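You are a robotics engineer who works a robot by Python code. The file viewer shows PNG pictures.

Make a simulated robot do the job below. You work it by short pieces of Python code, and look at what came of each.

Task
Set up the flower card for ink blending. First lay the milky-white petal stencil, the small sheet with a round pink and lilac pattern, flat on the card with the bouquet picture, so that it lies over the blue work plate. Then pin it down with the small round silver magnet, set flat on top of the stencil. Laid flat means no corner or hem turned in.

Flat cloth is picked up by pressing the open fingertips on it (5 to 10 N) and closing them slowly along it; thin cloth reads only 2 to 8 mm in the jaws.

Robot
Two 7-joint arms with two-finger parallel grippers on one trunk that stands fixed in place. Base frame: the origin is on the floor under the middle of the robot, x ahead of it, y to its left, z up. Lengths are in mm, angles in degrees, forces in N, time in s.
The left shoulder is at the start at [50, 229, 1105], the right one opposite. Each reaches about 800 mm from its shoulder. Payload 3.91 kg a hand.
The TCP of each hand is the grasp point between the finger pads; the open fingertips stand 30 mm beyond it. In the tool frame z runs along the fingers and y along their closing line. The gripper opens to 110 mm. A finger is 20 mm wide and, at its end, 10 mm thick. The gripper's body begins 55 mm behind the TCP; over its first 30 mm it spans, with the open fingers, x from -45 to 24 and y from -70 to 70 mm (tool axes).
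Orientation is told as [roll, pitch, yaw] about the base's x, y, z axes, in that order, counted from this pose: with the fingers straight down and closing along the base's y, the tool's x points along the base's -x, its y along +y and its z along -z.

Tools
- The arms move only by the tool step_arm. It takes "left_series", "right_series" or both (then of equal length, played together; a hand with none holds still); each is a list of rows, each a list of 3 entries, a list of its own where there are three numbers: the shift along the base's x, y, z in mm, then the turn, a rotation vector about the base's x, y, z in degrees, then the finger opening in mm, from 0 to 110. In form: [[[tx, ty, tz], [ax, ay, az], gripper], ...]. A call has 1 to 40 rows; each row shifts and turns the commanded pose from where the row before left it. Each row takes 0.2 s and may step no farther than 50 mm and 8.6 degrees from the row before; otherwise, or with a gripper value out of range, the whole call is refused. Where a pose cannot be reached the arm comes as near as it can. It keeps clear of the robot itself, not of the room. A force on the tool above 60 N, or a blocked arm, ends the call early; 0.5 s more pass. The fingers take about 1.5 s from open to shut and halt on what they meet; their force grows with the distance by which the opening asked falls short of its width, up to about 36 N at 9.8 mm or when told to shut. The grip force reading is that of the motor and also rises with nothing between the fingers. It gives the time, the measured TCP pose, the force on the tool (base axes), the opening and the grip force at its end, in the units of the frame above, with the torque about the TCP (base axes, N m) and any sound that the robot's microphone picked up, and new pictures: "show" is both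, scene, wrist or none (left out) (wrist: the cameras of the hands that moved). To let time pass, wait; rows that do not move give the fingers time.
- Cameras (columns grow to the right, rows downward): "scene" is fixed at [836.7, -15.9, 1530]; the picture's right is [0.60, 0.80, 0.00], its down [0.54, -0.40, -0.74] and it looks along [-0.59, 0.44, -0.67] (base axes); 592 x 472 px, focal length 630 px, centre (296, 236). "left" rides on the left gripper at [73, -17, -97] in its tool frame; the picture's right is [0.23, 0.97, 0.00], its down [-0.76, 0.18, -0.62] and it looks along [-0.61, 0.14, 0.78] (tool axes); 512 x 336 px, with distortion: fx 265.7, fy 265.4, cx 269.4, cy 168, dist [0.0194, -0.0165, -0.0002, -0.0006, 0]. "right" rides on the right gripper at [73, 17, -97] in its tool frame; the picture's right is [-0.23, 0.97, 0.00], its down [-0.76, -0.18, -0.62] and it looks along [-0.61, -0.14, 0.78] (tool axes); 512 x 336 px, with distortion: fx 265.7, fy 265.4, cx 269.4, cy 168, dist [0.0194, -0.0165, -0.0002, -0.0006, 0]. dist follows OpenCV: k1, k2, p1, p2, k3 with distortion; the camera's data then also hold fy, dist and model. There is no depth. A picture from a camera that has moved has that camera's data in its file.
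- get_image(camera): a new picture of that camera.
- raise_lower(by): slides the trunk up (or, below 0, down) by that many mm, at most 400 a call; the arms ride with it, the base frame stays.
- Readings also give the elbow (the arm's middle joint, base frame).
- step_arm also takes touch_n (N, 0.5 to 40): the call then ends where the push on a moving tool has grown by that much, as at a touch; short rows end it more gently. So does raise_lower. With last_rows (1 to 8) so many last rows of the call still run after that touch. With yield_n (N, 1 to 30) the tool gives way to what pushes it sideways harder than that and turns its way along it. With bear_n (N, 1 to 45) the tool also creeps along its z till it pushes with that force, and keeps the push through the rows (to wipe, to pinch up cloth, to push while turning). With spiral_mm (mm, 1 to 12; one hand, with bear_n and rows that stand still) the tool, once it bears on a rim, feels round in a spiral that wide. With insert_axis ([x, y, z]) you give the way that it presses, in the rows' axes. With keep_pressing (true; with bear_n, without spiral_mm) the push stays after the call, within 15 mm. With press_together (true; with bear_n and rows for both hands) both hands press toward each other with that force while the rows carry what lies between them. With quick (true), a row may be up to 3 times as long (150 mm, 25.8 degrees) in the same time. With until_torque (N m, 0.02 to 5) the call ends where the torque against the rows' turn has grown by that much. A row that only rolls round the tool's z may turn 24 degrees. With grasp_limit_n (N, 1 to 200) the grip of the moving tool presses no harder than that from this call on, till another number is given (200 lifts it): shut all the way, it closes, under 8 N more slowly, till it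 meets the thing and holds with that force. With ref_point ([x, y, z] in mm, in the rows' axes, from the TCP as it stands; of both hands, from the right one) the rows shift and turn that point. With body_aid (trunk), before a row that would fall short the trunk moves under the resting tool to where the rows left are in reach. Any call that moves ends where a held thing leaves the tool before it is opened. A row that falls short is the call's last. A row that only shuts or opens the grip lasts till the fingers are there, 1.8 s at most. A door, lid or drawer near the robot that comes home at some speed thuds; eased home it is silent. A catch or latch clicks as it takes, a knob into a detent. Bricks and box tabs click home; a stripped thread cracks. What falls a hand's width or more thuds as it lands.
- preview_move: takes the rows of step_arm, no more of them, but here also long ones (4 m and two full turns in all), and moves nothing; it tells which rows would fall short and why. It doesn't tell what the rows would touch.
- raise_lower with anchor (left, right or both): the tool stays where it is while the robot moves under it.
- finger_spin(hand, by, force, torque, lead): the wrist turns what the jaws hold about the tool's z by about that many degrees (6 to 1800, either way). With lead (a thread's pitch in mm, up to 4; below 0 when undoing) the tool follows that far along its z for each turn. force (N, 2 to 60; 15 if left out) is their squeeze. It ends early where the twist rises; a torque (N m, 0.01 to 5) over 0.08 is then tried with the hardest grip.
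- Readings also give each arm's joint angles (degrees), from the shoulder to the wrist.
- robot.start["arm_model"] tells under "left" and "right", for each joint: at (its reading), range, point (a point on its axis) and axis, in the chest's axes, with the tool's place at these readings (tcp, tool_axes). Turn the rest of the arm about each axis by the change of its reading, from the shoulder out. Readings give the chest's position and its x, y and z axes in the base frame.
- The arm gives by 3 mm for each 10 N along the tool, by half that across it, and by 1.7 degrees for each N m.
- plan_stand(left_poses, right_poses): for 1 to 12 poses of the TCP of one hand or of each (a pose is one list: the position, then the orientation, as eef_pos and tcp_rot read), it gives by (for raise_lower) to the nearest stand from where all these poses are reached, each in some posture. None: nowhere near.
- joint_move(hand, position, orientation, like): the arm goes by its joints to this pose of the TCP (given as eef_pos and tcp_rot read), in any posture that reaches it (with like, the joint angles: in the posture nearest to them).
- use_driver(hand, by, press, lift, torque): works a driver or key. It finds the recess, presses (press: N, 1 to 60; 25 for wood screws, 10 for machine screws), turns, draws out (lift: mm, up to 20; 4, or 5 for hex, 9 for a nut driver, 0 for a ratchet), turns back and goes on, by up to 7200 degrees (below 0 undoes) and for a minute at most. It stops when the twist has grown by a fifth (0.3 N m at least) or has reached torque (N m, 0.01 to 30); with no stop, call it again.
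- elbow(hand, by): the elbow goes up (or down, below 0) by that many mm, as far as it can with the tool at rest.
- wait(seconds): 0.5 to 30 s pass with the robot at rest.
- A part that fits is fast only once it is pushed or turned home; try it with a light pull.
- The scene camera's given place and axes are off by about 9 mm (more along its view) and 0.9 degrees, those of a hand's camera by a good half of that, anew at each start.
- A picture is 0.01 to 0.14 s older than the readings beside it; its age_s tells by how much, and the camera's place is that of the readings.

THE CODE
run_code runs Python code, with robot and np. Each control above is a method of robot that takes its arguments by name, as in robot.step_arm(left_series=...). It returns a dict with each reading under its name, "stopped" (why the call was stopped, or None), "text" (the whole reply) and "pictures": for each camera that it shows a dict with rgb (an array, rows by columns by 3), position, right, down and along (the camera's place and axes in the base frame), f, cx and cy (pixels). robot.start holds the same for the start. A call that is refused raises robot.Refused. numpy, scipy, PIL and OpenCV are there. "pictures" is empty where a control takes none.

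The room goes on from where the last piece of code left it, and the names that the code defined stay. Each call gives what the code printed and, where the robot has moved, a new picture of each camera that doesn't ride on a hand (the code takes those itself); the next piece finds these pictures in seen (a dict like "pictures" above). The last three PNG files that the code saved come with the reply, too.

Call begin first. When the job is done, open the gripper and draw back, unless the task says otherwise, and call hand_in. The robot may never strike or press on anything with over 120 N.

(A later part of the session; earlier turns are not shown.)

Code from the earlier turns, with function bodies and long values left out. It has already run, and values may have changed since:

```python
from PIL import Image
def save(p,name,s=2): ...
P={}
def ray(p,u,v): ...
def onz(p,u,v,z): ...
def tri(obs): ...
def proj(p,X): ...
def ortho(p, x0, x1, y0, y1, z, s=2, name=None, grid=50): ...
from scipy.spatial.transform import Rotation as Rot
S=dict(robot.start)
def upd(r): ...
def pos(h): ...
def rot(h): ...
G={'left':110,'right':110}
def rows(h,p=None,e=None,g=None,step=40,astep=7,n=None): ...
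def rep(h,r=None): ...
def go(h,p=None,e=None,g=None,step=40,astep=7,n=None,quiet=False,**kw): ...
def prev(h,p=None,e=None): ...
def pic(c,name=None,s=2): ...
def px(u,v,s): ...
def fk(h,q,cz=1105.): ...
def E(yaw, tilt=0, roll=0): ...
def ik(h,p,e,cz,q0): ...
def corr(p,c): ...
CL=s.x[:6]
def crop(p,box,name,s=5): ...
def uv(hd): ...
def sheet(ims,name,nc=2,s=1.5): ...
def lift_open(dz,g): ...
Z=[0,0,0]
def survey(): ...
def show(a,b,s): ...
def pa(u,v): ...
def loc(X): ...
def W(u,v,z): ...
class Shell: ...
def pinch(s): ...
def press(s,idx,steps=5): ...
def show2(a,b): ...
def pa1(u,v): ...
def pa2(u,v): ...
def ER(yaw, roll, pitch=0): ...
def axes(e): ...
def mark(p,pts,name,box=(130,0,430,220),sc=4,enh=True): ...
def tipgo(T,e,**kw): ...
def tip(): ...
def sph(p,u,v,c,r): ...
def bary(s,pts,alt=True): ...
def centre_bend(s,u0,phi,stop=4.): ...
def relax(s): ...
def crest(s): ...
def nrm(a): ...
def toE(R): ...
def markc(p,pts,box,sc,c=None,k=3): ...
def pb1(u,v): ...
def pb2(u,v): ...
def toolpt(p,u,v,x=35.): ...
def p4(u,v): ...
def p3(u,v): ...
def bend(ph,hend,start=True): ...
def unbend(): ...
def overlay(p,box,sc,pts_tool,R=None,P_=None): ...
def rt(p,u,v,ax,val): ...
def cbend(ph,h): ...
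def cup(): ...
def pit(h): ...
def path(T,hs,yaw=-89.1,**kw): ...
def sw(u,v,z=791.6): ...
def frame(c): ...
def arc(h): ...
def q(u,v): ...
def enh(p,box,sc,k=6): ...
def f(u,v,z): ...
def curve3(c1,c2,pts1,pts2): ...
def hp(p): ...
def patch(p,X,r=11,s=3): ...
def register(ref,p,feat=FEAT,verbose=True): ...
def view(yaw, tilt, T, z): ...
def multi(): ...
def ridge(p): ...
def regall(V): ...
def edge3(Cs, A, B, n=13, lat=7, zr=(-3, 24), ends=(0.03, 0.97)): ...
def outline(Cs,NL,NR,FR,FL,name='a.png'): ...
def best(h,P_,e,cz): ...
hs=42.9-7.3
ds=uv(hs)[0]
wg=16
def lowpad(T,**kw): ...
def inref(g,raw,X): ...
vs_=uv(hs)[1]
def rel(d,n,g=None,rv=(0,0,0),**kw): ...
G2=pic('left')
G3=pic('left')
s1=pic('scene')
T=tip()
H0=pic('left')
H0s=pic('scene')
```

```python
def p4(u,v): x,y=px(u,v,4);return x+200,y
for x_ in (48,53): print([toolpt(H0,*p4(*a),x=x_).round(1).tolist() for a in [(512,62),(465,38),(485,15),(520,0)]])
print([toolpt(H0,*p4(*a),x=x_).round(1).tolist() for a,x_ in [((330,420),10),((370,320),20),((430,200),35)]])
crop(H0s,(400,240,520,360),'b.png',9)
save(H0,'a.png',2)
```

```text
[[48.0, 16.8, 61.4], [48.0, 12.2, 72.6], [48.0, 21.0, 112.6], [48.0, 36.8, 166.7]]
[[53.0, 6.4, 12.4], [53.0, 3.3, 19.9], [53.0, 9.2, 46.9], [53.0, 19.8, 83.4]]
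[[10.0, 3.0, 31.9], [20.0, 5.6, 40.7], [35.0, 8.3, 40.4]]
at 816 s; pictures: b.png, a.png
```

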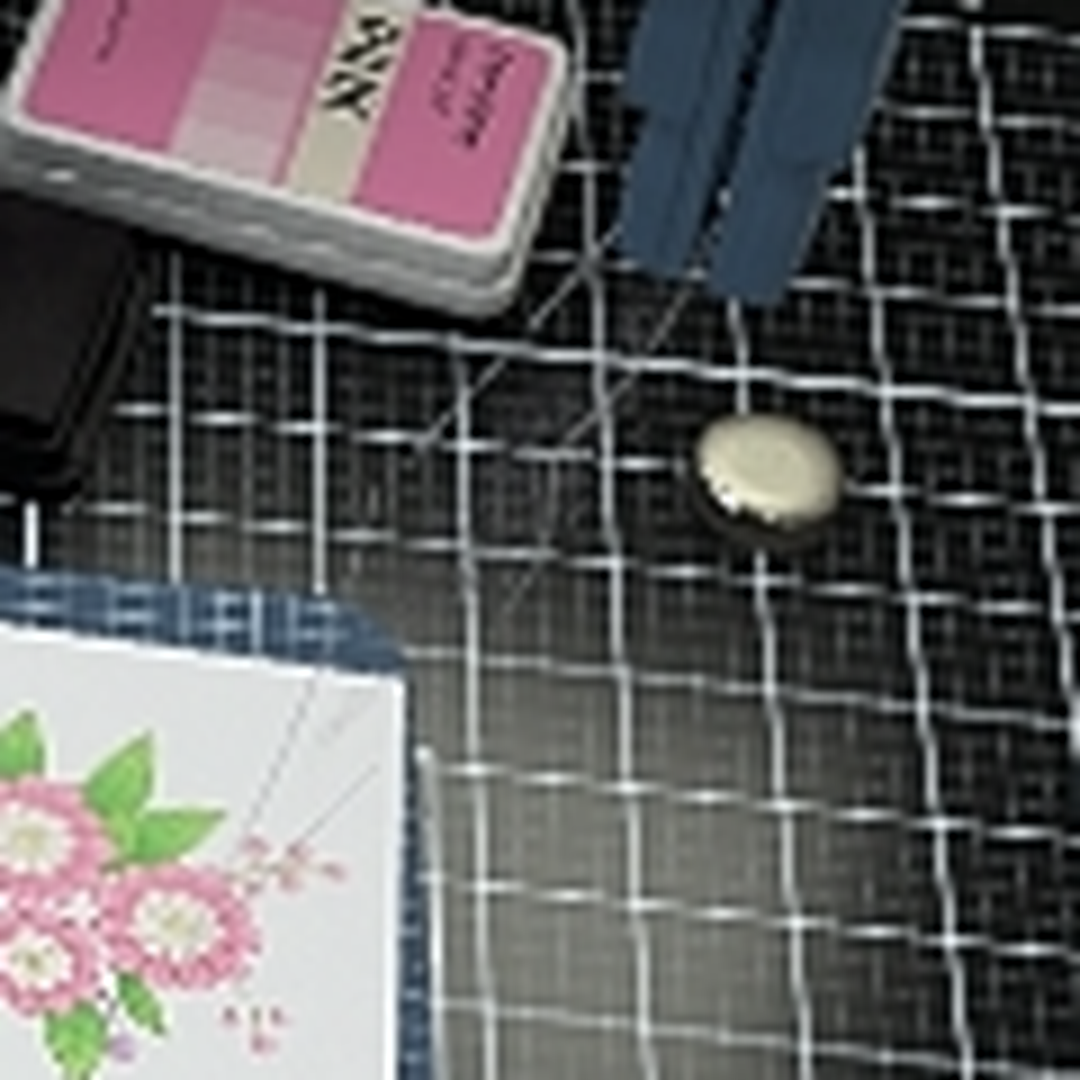

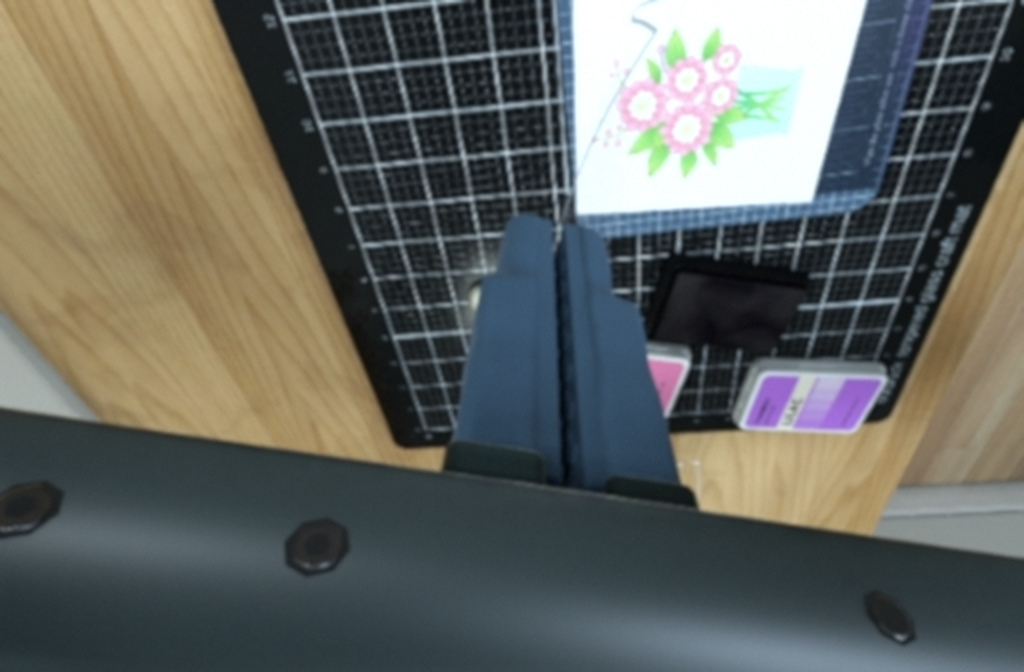

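```python
d26=uv(26)[0];TA=np.array([540,515,786.5])
def fpath(W_,**kw):
    out=[];p0=pos('left');r0=rot('left')
    for back,h,ph in W_:
        e=ER(116,-(90-ph));p1=TA+back*d26+[0,0,h]-30*axes(e)[:,2];r1=Rot.from_euler('xyz',e,degrees=True)
        out.append([list(map(float,p1-p0)),list(map(float,(r1*r0.inv()).as_rotvec(degrees=True))),G['left']]);p0,r0=p1,r1
    r=upd(robot.step_arm(left_series=out,**kw));rep('left');return r
def sched(hs_): return [(np.interp(h,[18,30,60,95,110,140],[0,4,16,42,55,60]),h,np.interp(h,[18,25,40,60,95],[42,40,32,22,18])) for h in hs_]
e=ER(116,-72);P_=TA+60*d26+[0,0,150]-30*axes(e)[:,2];prev('left',P_,e)
tipgo(TA+60*d26+[0,0,150],e,step=8,astep=3);print(S['left_joint angles'],S['left_elbow'])
s1=pic('scene');l1=pic('left')
Image.fromarray(np.hstack([np.array(enh(l1,(200,0,400,200),4,4)),np.array(enh(s1,(392,200,592,400),4,2))])).save('a.png')
```

```text
every row is in reach
left t 821.4 pos [568.8, 530.6, 944.7] rot [-71.7, 0.2, 116.0] F [0.8, 0.1, -0.2] T [0.0, 0.01, -0.01] w 1.2 ff 22.2 stop None
[65.2, 79.9, -71.5, 99.6, 15.2, -46.0, 169.5] [120.8, 530.5, 1031.7]
at 822 s; pictures: scene, a.png
```

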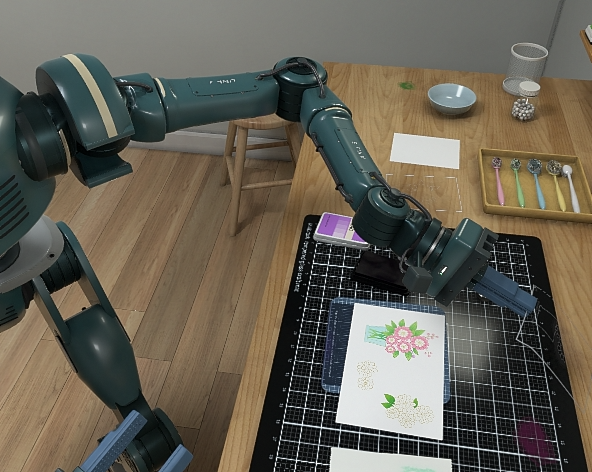

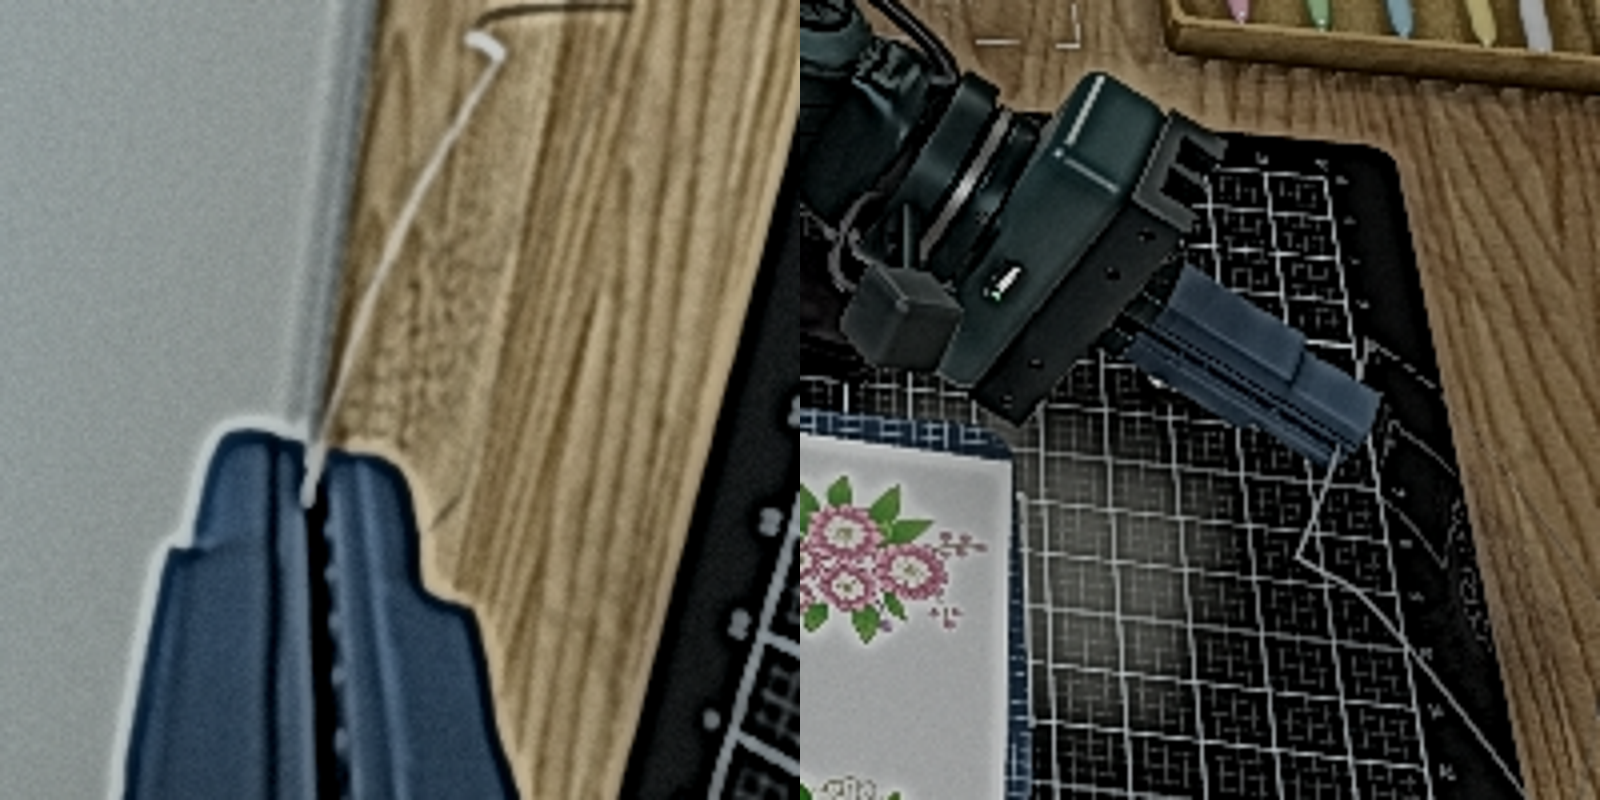

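```python
L0=l1
fpath(sched(np.linspace(146,60,22)),touch_n=3)
if not S['stopped']: fpath(sched(np.linspace(58,18,30)),touch_n=2)
print(tip());l2=pic('left');s2=pic('scene')
h_=tip()[2]-786.5
fpath(sched(np.linspace(max(h_,18)+2,150,36)));upd(robot.wait(seconds=.8))
l3=pic('left');s3=pic('scene')
sheet([np.array(enh(p,(230,0,430,150),3,4)) for p in (L0,l2,l3)]+[np.array(enh(p,(442,270,592,382),4,2).resize((600,450))) for p in (s1,s2,s3)],'a.png',3,1)
```

```text
left t 826.6 pos [529.2, 509.3, 858.1] rot [-68.4, 0.0, 115.9] F [0.0, 0.1, 0.5] T [-0.03, 0.0, 0.02] w 1.2 ff 22.0 stop None
left t 833.0 pos [520.3, 505.0, 825.0] rot [-47.9, -0.2, 115.9] F [-0.4, 0.3, 0.9] T [0.0, -0.03, -0.04] w 1.2 ff 22.2 stop None
[540.29 514.79 804.89]
left t 840.5 pos [569.0, 528.1, 945.1] rot [-71.8, 0.0, 115.9] F [-0.1, -1.0, 0.0] T [-0.01, 0.0, -0.02] w 1.2 ff 21.9 stop None
at 842 s; pictures: scene, a.png
```

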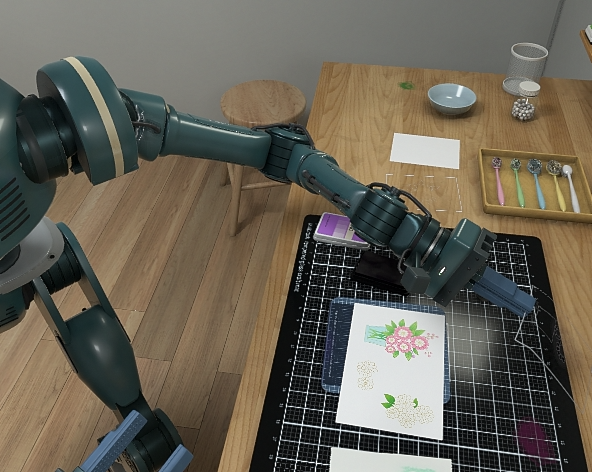

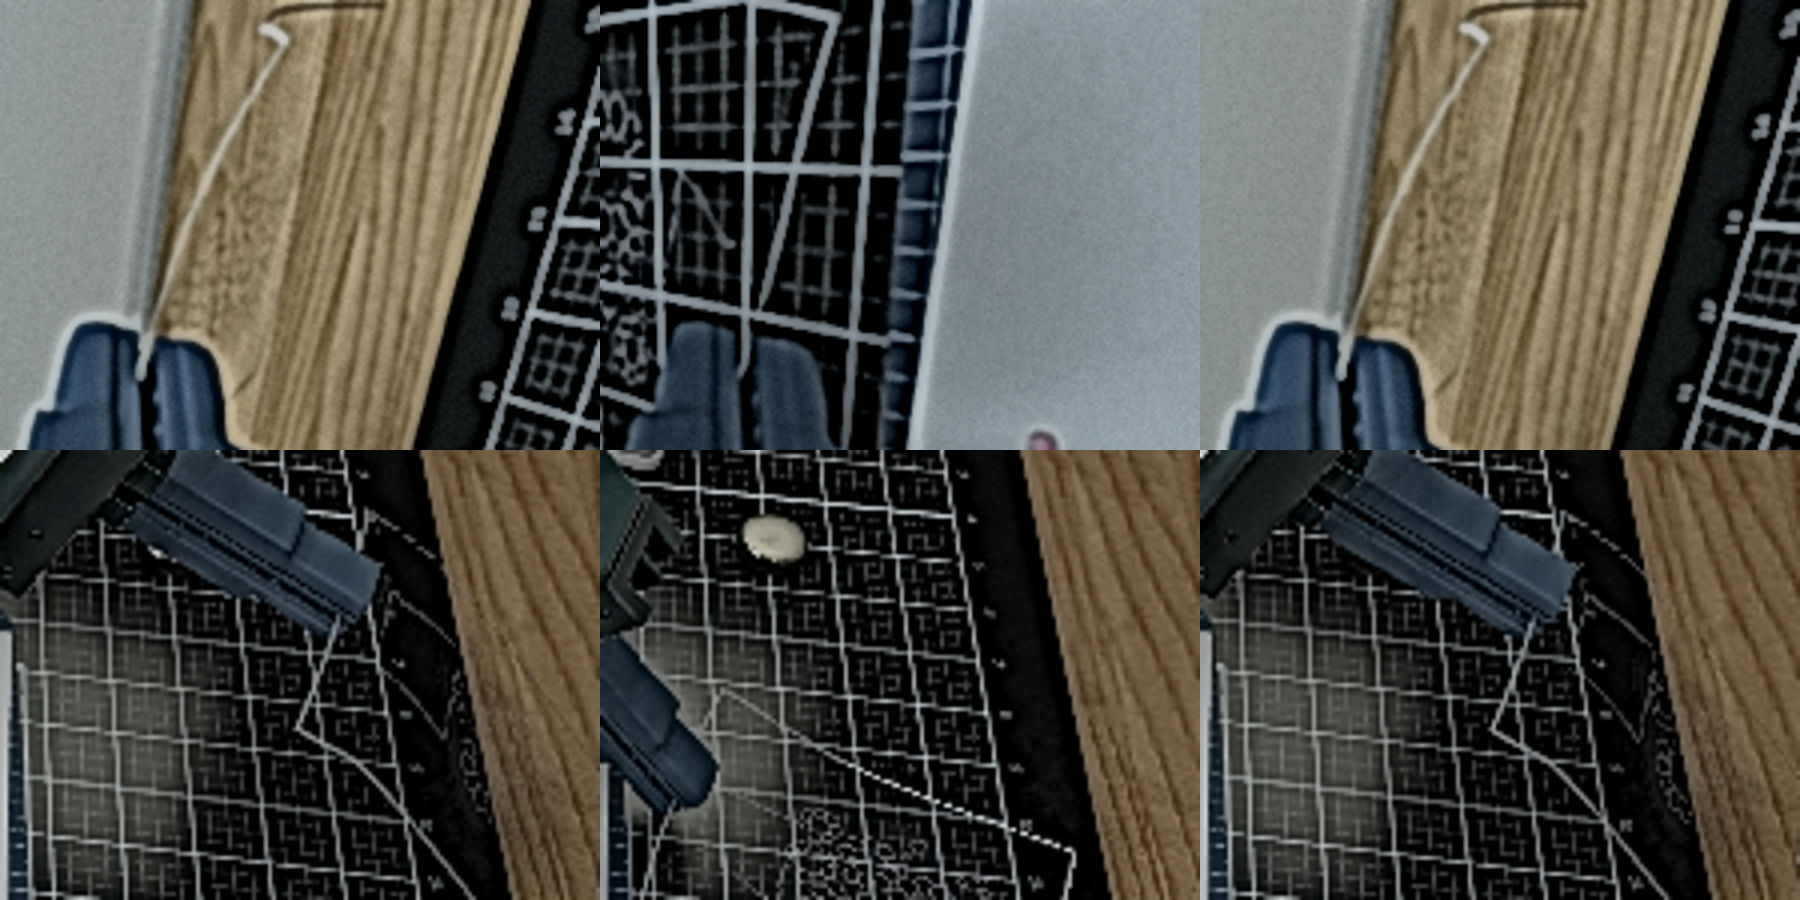

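```python
def sched(hs_): return [(np.interp(h,[18,30,60,95,110,140],[0,4,16,42,55,60]),h,np.interp(h,[18,25,40,60,95],[42,40,32,26,25])) for h in hs_]
fpath(sched([150]*3+[150]*0)[:1]) if False else None
tipgo(TA+60*d26+[0,0,150],ER(116,-65),n=4);upd(robot.wait(seconds=.8));L0=pic('left');S0=pic('scene');print(S['left_elbow'],S['left_joint angles'])
def rbend(ph,h,hold=1.):
    fpath(sched(np.linspace(146,60,16)),touch_n=3)
    if not S['stopped']: fpath(sched(np.linspace(57,19,20)),touch_n=3)
    if not S['stopped']: fpath([(-3*t,19+(h-19)*t,42+(ph-42)*t) for t in np.linspace(.04,1,26)],touch_n=4)
    upd(robot.wait(seconds=hold));print('tip',tip(),S['left_force'],S['left_elbow'])
    l2=pic('left');s2=pic('scene');h_=tip()[2]-786.5;ph_=np.degrees(np.arcsin(-axes(S['left_tcp_rot'])[2,2]))
    fpath([(0,h_+(24-h_)*t,ph_+(41-ph_)*t) for t in np.linspace(.1,1,10)]+sched(np.linspace(28,150,26)));upd(robot.wait(seconds=.8))
    l3=pic('left');s3=pic('scene')
    sheet([np.array(enh(p,(230,0,430,150),3,4)) for p in (L0,l2,l3)]+[np.array(enh(p,(442,285,592,425),4,2).resize((600,560)))[:450] for p in (S0,s2,s3)],'a.png',3,1)
    return l2,s2,l3,s3
RB=rbend(58,15)
```

```text
left t 842.7 pos [568.9, 528.9, 947.7] rot [-65.2, 0.0, 116.1] F [-0.5, 0.8, -1.0] T [-0.02, 0.01, 0.01] w 1.2 ff 21.2 stop None
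[132.4, 502.6, 934.9] [27.2, 62.9, -12.0, 98.4, 24.9, -59.0, 134.7]
left t 848.5 pos [531.6, 512.5, 860.3] rot [-64.1, 0.1, 116.1] F [-0.2, -0.4, 0.1] T [-0.03, 0.01, 0.02] w 1.2 ff 21.4 stop None
left t 852.8 pos [520.1, 503.5, 825.7] rot [-48.0, 0.0, 116.1] F [0.7, -0.1, -0.2] T [0.02, -0.04, 0.02] w 1.2 ff 21.6 stop None
left t 858.5 pos [521.8, 506.7, 827.2] rot [-32.0, 0.3, 115.7] F [-0.2, 0.0, 0.6] T [0.02, -0.03, -0.01] w 1.2 ff 21.7 stop None
tip [536.18 513.37 801.76] [0.0, 0.8, -0.4] [139.2, 497.4, 926.4]
left t 867.1 pos [570.6, 530.2, 949.6] rot [-65.2, 0.0, 116.2] F [-0.2, -0.8, -0.1] T [-0.02, -0.02, -0.06] w 1.2 ff 22.0 stop None
at 868 s; pictures: scene, a.png
```

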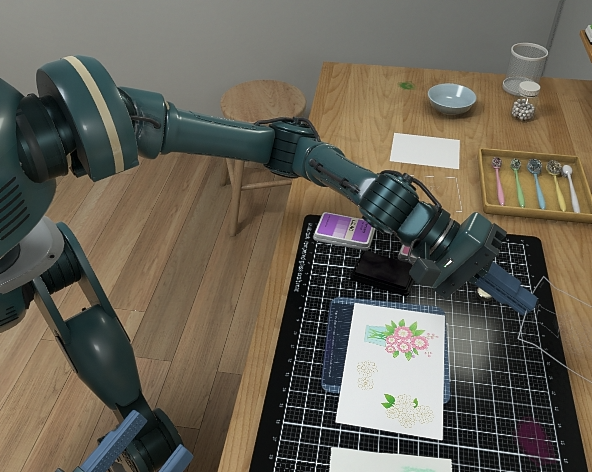

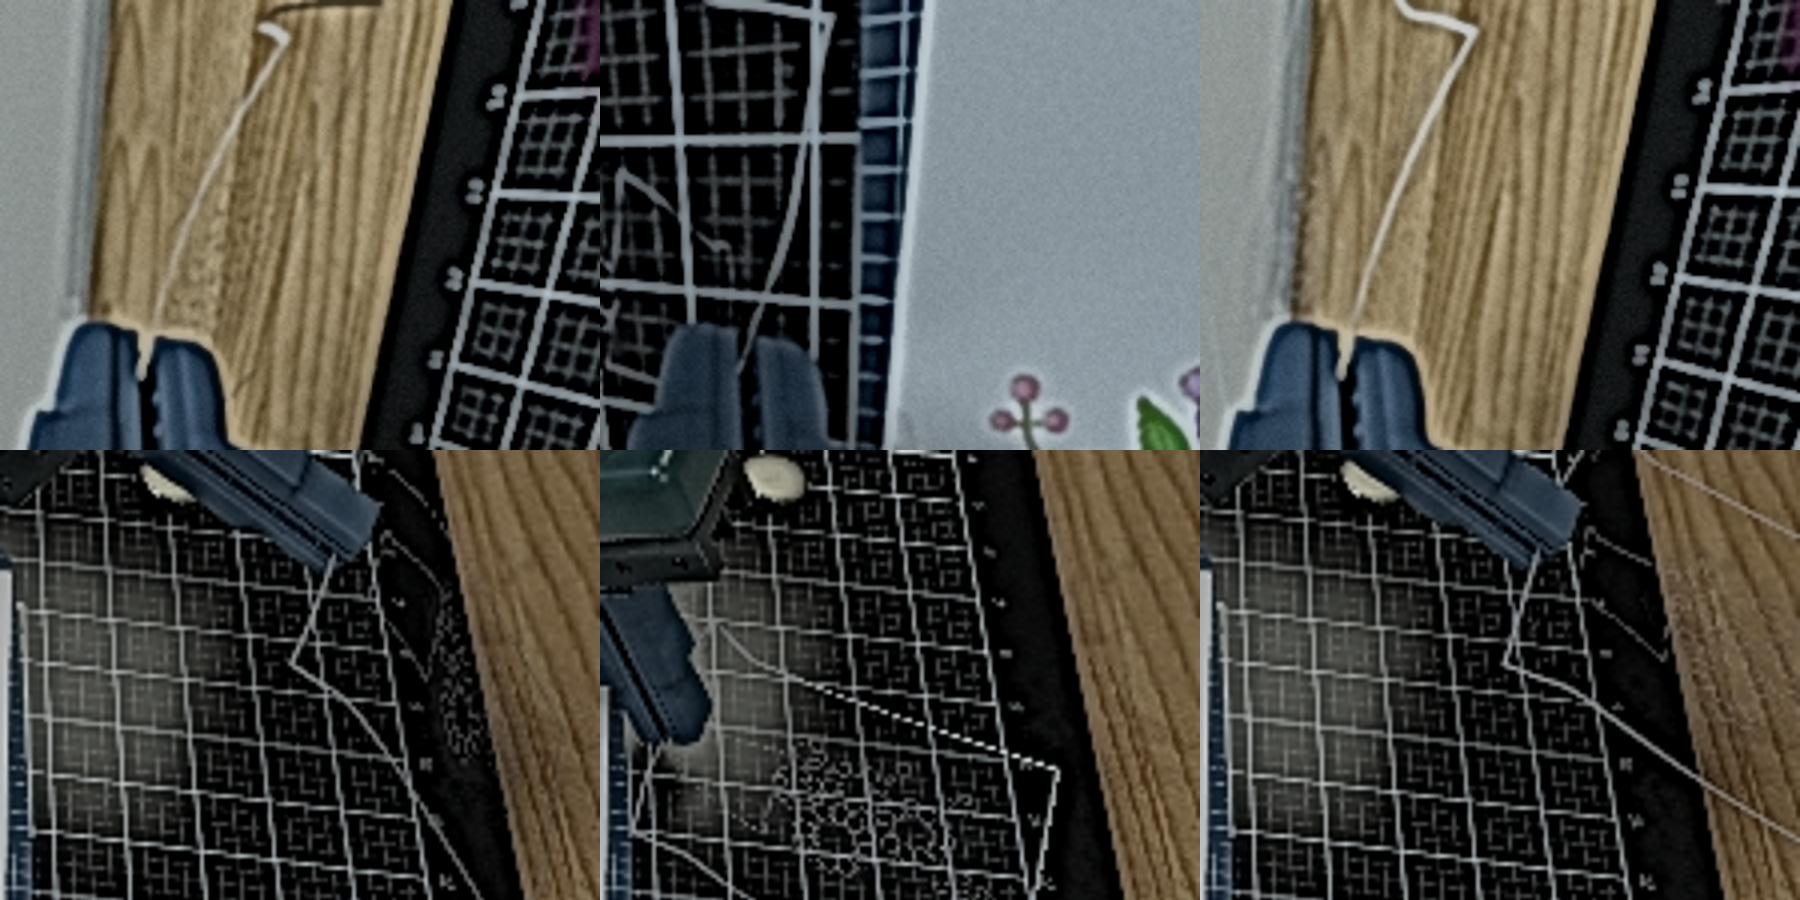

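```python
go('left',[530,510,1005],ER(116,0),step=8,astep=4);upd(robot.wait(seconds=1));print(S['left_elbow'],S['left_joint angles'])
H1=pic('left');H1s=pic('scene')
def model(a):
    pts=[];a=np.radians(a)
    for x in (52,-54):
        pts+=[(x,0,24.5),(x,0,45)]+[(x,t*np.sin(a),45+t*np.cos(a)) for t in (30,60,90,118)]
    return pts+[(x,118*np.sin(a),45+118*np.cos(a)) for x in (-27,0,27)]
def ovs(p,box,sc,pts,k=2):
    R=axes(S['left_tcp_rot']);return markc(p,[pos('left')+R@np.array(t,float)+[5,-11,0] for t in pts],box,sc,None,k)
Image.fromarray(np.hstack([overlay(H1,(230,0,350,130),7,model(0)),ovs(H1s,(400,235,520,365),7,model(0))])).save('a.png')
Image.fromarray(np.hstack([markc(H0s,[],(400,235,520,365),7,None,2),markc(H1s,[],(400,235,520,365),7,None,2)])).save('b.png')
```

```text
left t 872.0 pos [529.9, 509.8, 1006.2] rot [0.1, 0.0, 116.0] F [0.1, -0.2, -0.4] T [0.01, -0.04, 0.03] w 1.2 ff 22.2 stop None
[260.0, 456.0, 1071.2] [91.9, 50.2, -57.1, 47.7, 66.2, -115.7, 108.5]
at 873 s; pictures: scene, a.png, b.png
```

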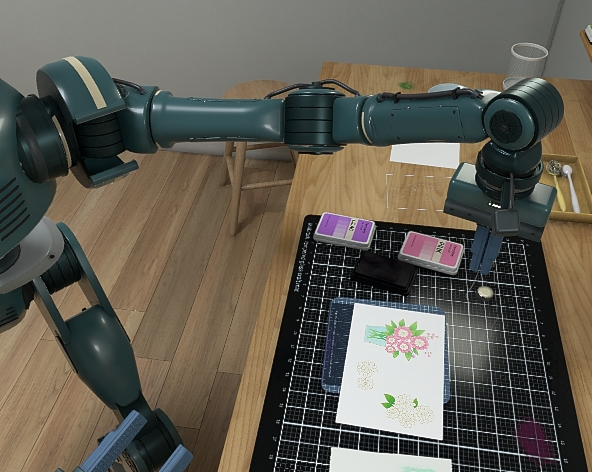

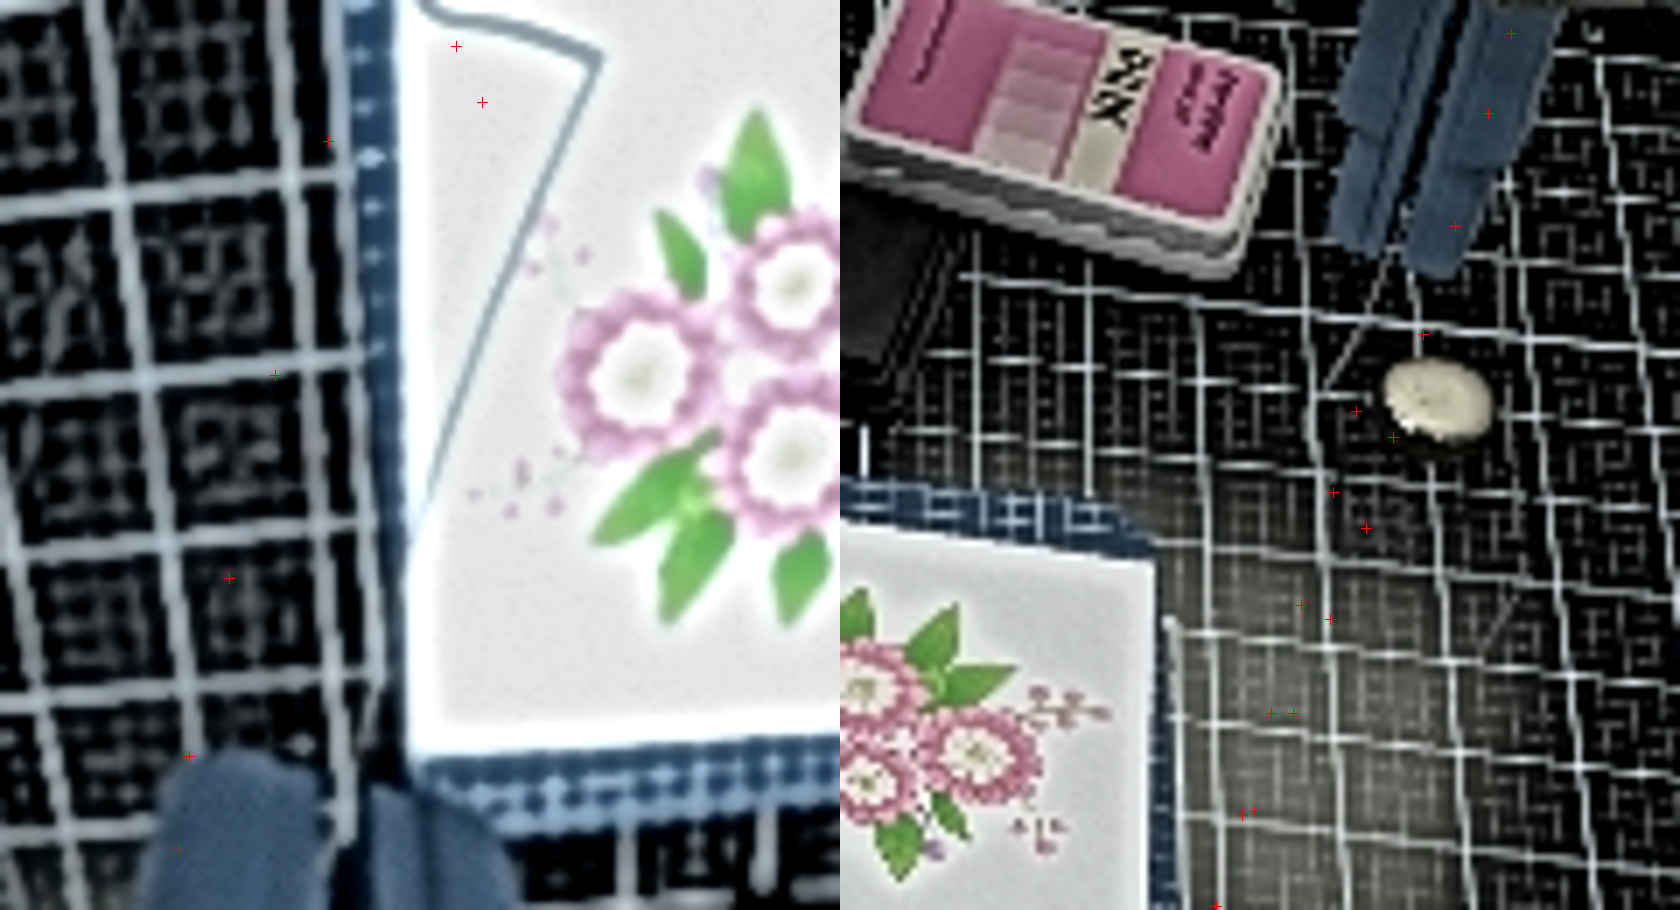

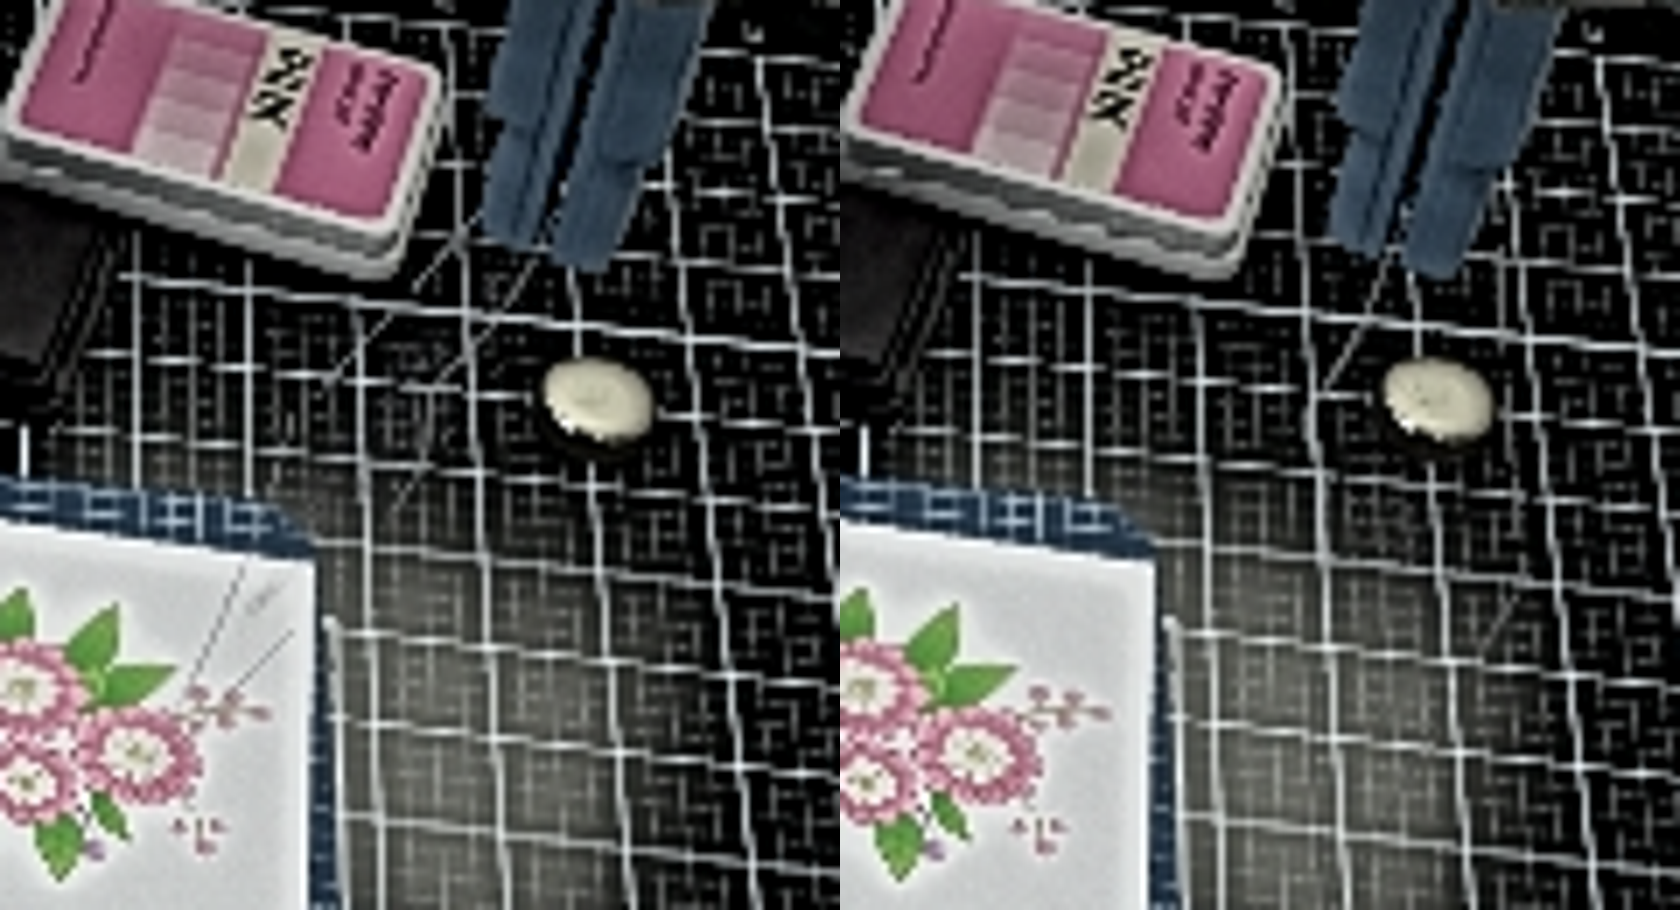

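```python
go('left',[490,480,1015],ER(30,0),step=8,astep=4,quiet=True)
go('left',[440,430,1005],ER(-47,0),step=8,astep=4);upd(robot.wait(seconds=1));print(S['left_elbow'],S['left_joint angles'])
K=pic('left');KS=pic('scene')
a=ortho(corr(K,CL),320,640,280,600,791.6,2.5);b=ortho(KS,320,640,280,600,791.6,2.5);c=ortho(P['scene'],320,640,280,600,791.6,2.5)
Image.fromarray(a).save('a.png');Image.fromarray(np.hstack([b,c])).save('b.png')
```

```text
left t 882.8 pos [440.3, 429.0, 1004.2] rot [-0.1, 0.0, -47.1] F [-0.2, 0.1, -0.3] T [-0.02, -0.01, 0.03] w 1.2 ff 21.3 stop None
[175.5, 511.5, 1072.2] [93.6, 68.7, -69.4, 89.6, 91.4, -114.0, -25.5]
at 884 s; pictures: scene, a.png, b.png
```

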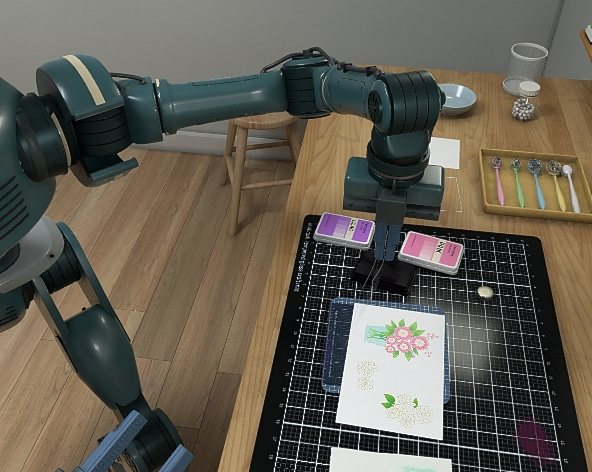

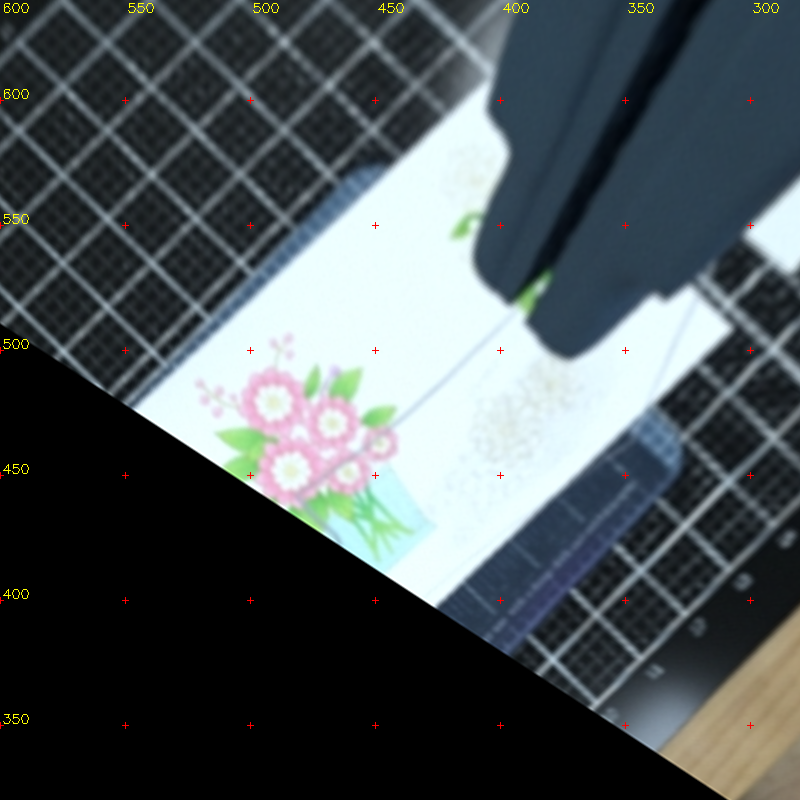

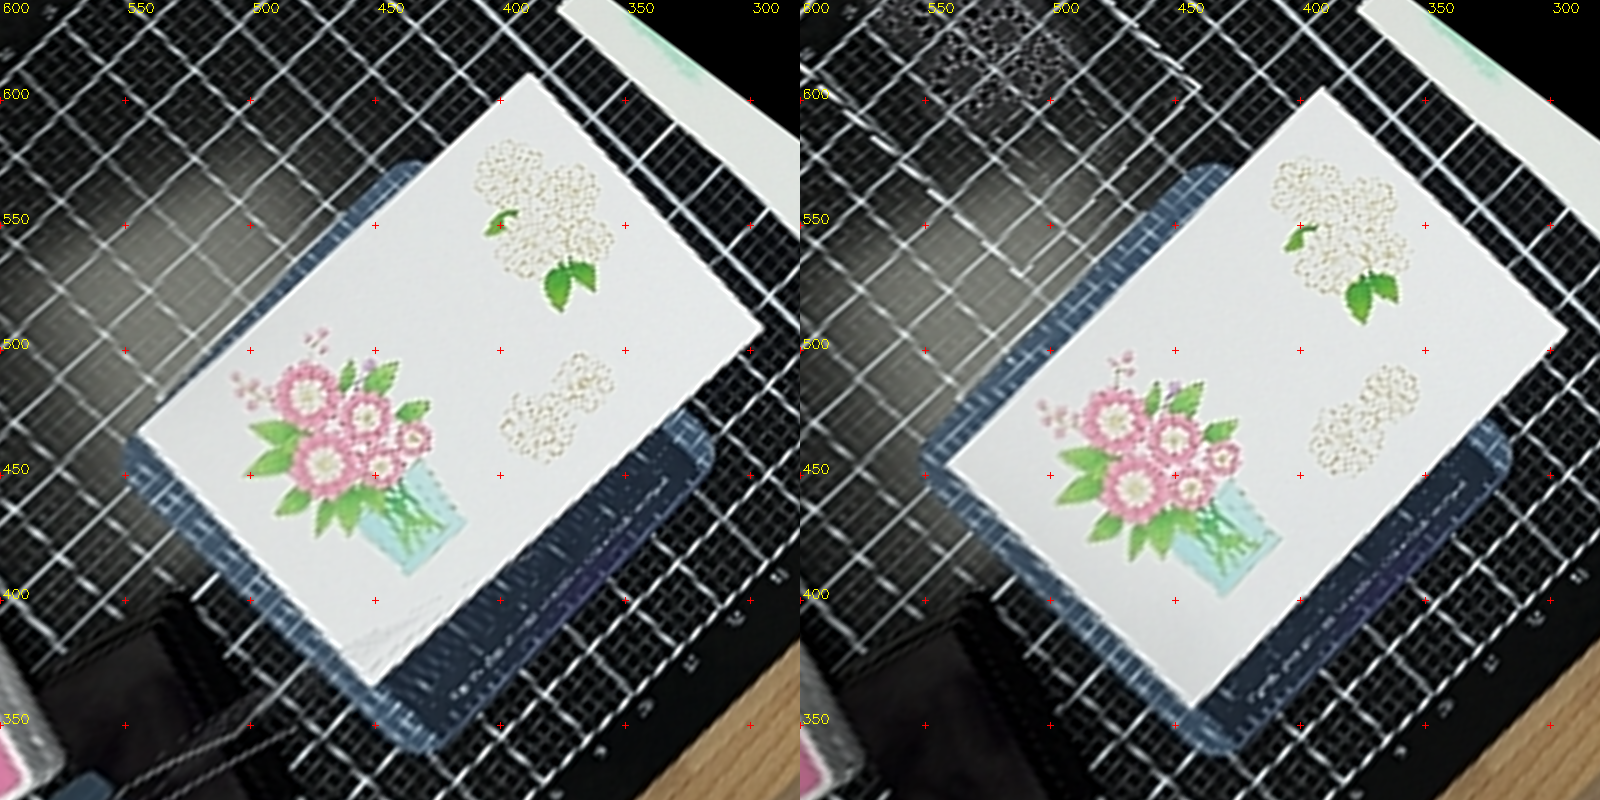

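```python
O=np.array([361.3,462.0,791.6]);uc,vc=uv(42.9);hs=42.9;ds=uc
def pit2(h): return float(np.interp(h,[19,40,60,200],[35,29,24,24]))
def Dh(h):
    p=np.radians(pit2(h));return 15*np.cos(p)+np.sqrt(118**2-(min(h,93)-15*np.sin(p))**2)
def lrows(hs_,uf,vm,yaw=hs):
    out=[];p0=pos('left');r0=rot('left')
    for h in hs_:
        e=ER(yaw-90,90-pit2(h));p1=W(uf,vm,791.6+h)-Dh(h)*uv(yaw)[0]-30*axes(e)[:,2];r1=Rot.from_euler('xyz',e,degrees=True)
        out.append([list(map(float,p1-p0)),list(map(float,(r1*r0.inv()).as_rotvec(degrees=True))),G['left']]);p0,r0=p1,r1
    return out
print(robot.preview_move(left_series=lrows([170,120,90,60,40,19],135,-61))['text'])
e=ER(hs-90,66);tipgo(W(135,-61,791.6+165)-Dh(165)*ds,e,step=8,astep=3);print(S['left_elbow'],S['left_joint angles'])
r=upd(robot.step_arm(left_series=lrows(np.linspace(160,100,12),135,-61)));rep('left')
r=upd(robot.step_arm(left_series=lrows(np.linspace(98,45,26),135,-61),touch_n=3));rep('left');print(S['left_elbow'],S['left_joint angles'])
l1=pic('left');s1=pic('scene')
Image.fromarray(np.hstack([np.array(enh(l1,(200,0,400,200),4,4)),np.array(enh(s1,(310,270,470,403),6,3).resize((960,800)))])).save('a.png')
```

```text
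every row is in reach
left t 888.7 pos [414.5, 427.0, 971.7] rot [66.4, -0.1, -47.3] F [-0.1, 0.1, 0.5] T [0.04, 0.02, -0.01] w 1.2 ff 21.8 stop None
[91.0, 538.2, 1048.4] [78.0, 86.2, -80.0, 139.3, 21.8, -94.9, 3.0]
left t 891.7 pos [412.4, 428.7, 900.4] rot [65.9, -0.2, -47.3] F [0.4, 0.0, -0.2] T [-0.01, 0.0, -0.01] w 1.2 ff 22.3 stop None
left t 897.5 pos [393.1, 405.1, 851.9] rot [62.4, 0.0, -47.0] F [-0.5, -0.2, -0.3] T [0.0, 0.0, 0.01] w 1.2 ff 22.1 stop None
[115.8, 531.7, 1027.7] [66.9, 80.7, -95.2, 138.2, 6.4, -94.9, 20.1]
at 897 s; pictures: scene, a.png
```

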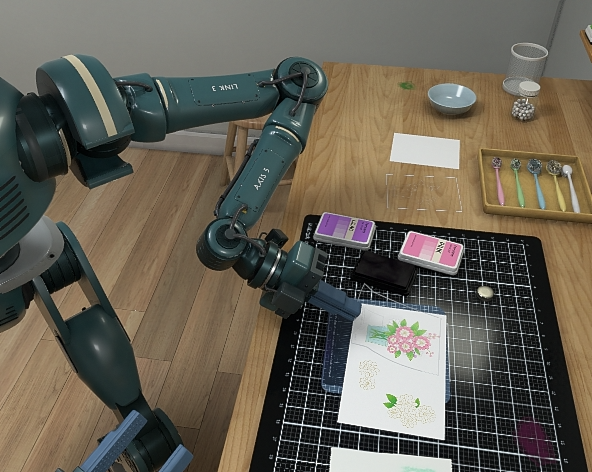

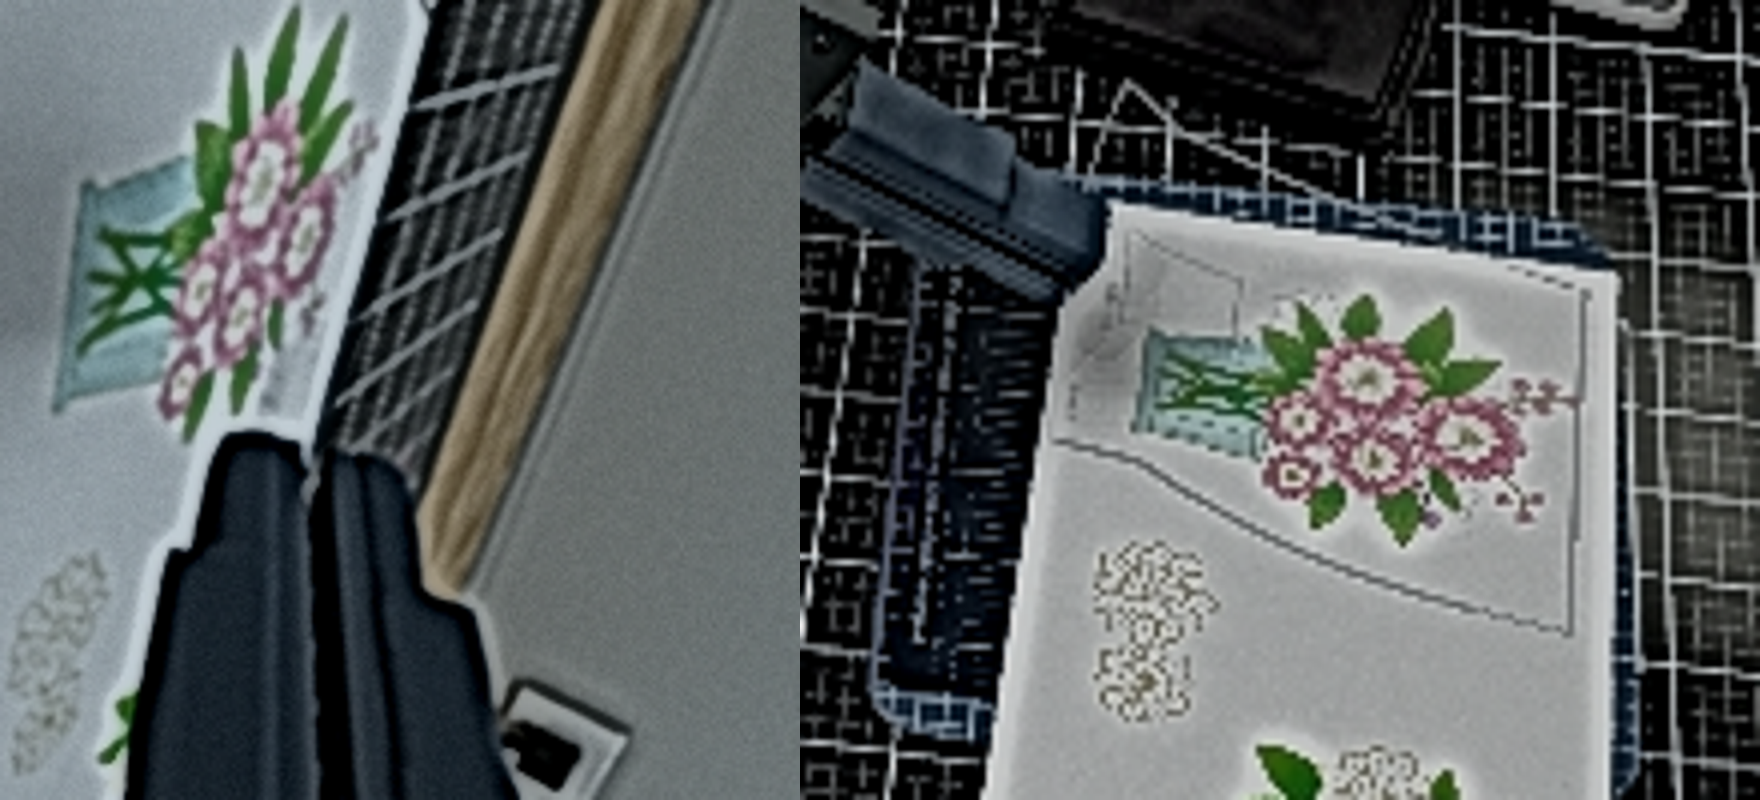

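```python
def Dh(h):
    p=np.radians(pit2(h));return 15*np.cos(p)+np.sqrt(118**2-(min(h,102)-15*np.sin(p))**2)
r=upd(robot.step_arm(left_series=lrows(np.linspace(47,118,30),135,-61)));rep('left')
sa=pic('scene')
r=upd(robot.step_arm(left_series=lrows([118,116,113,110,107]+list(np.linspace(104,45,34)),141,-62),touch_n=3));rep('left')
sb=pic('scene')
r=upd(robot.step_arm(left_series=lrows(np.linspace(43,22,14),141,-62),touch_n=3));rep('left');print(loc(tip()))
sc_=pic('scene')
Image.fromarray(np.hstack([np.array(enh(p,(330,280,460,400),5,3)) for p in (sa,sb,sc_)])).save('a.png')
```

```text
left t 903.7 pos [419.6, 433.7, 922.1] rot [65.7, 0.2, -47.0] F [-0.4, -0.4, -0.7] T [-0.03, 0.02, -0.01] w 1.2 ff 21.9 stop None
left t 912.0 pos [397.7, 409.4, 849.6] rot [62.5, 0.2, -46.9] F [0.6, 0.6, -0.7] T [0.0, 0.0, 0.0] w 1.2 ff 22.1 stop None
left t 915.3 pos [391.1, 406.6, 829.5] rot [55.7, -0.3, -47.4] F [-0.1, -0.4, -0.3] T [0.0, -0.03, -0.01] w 1.2 ff 21.6 stop None
[  8.9  -61.09  20.99]
at 915 s; pictures: scene, a.png
```

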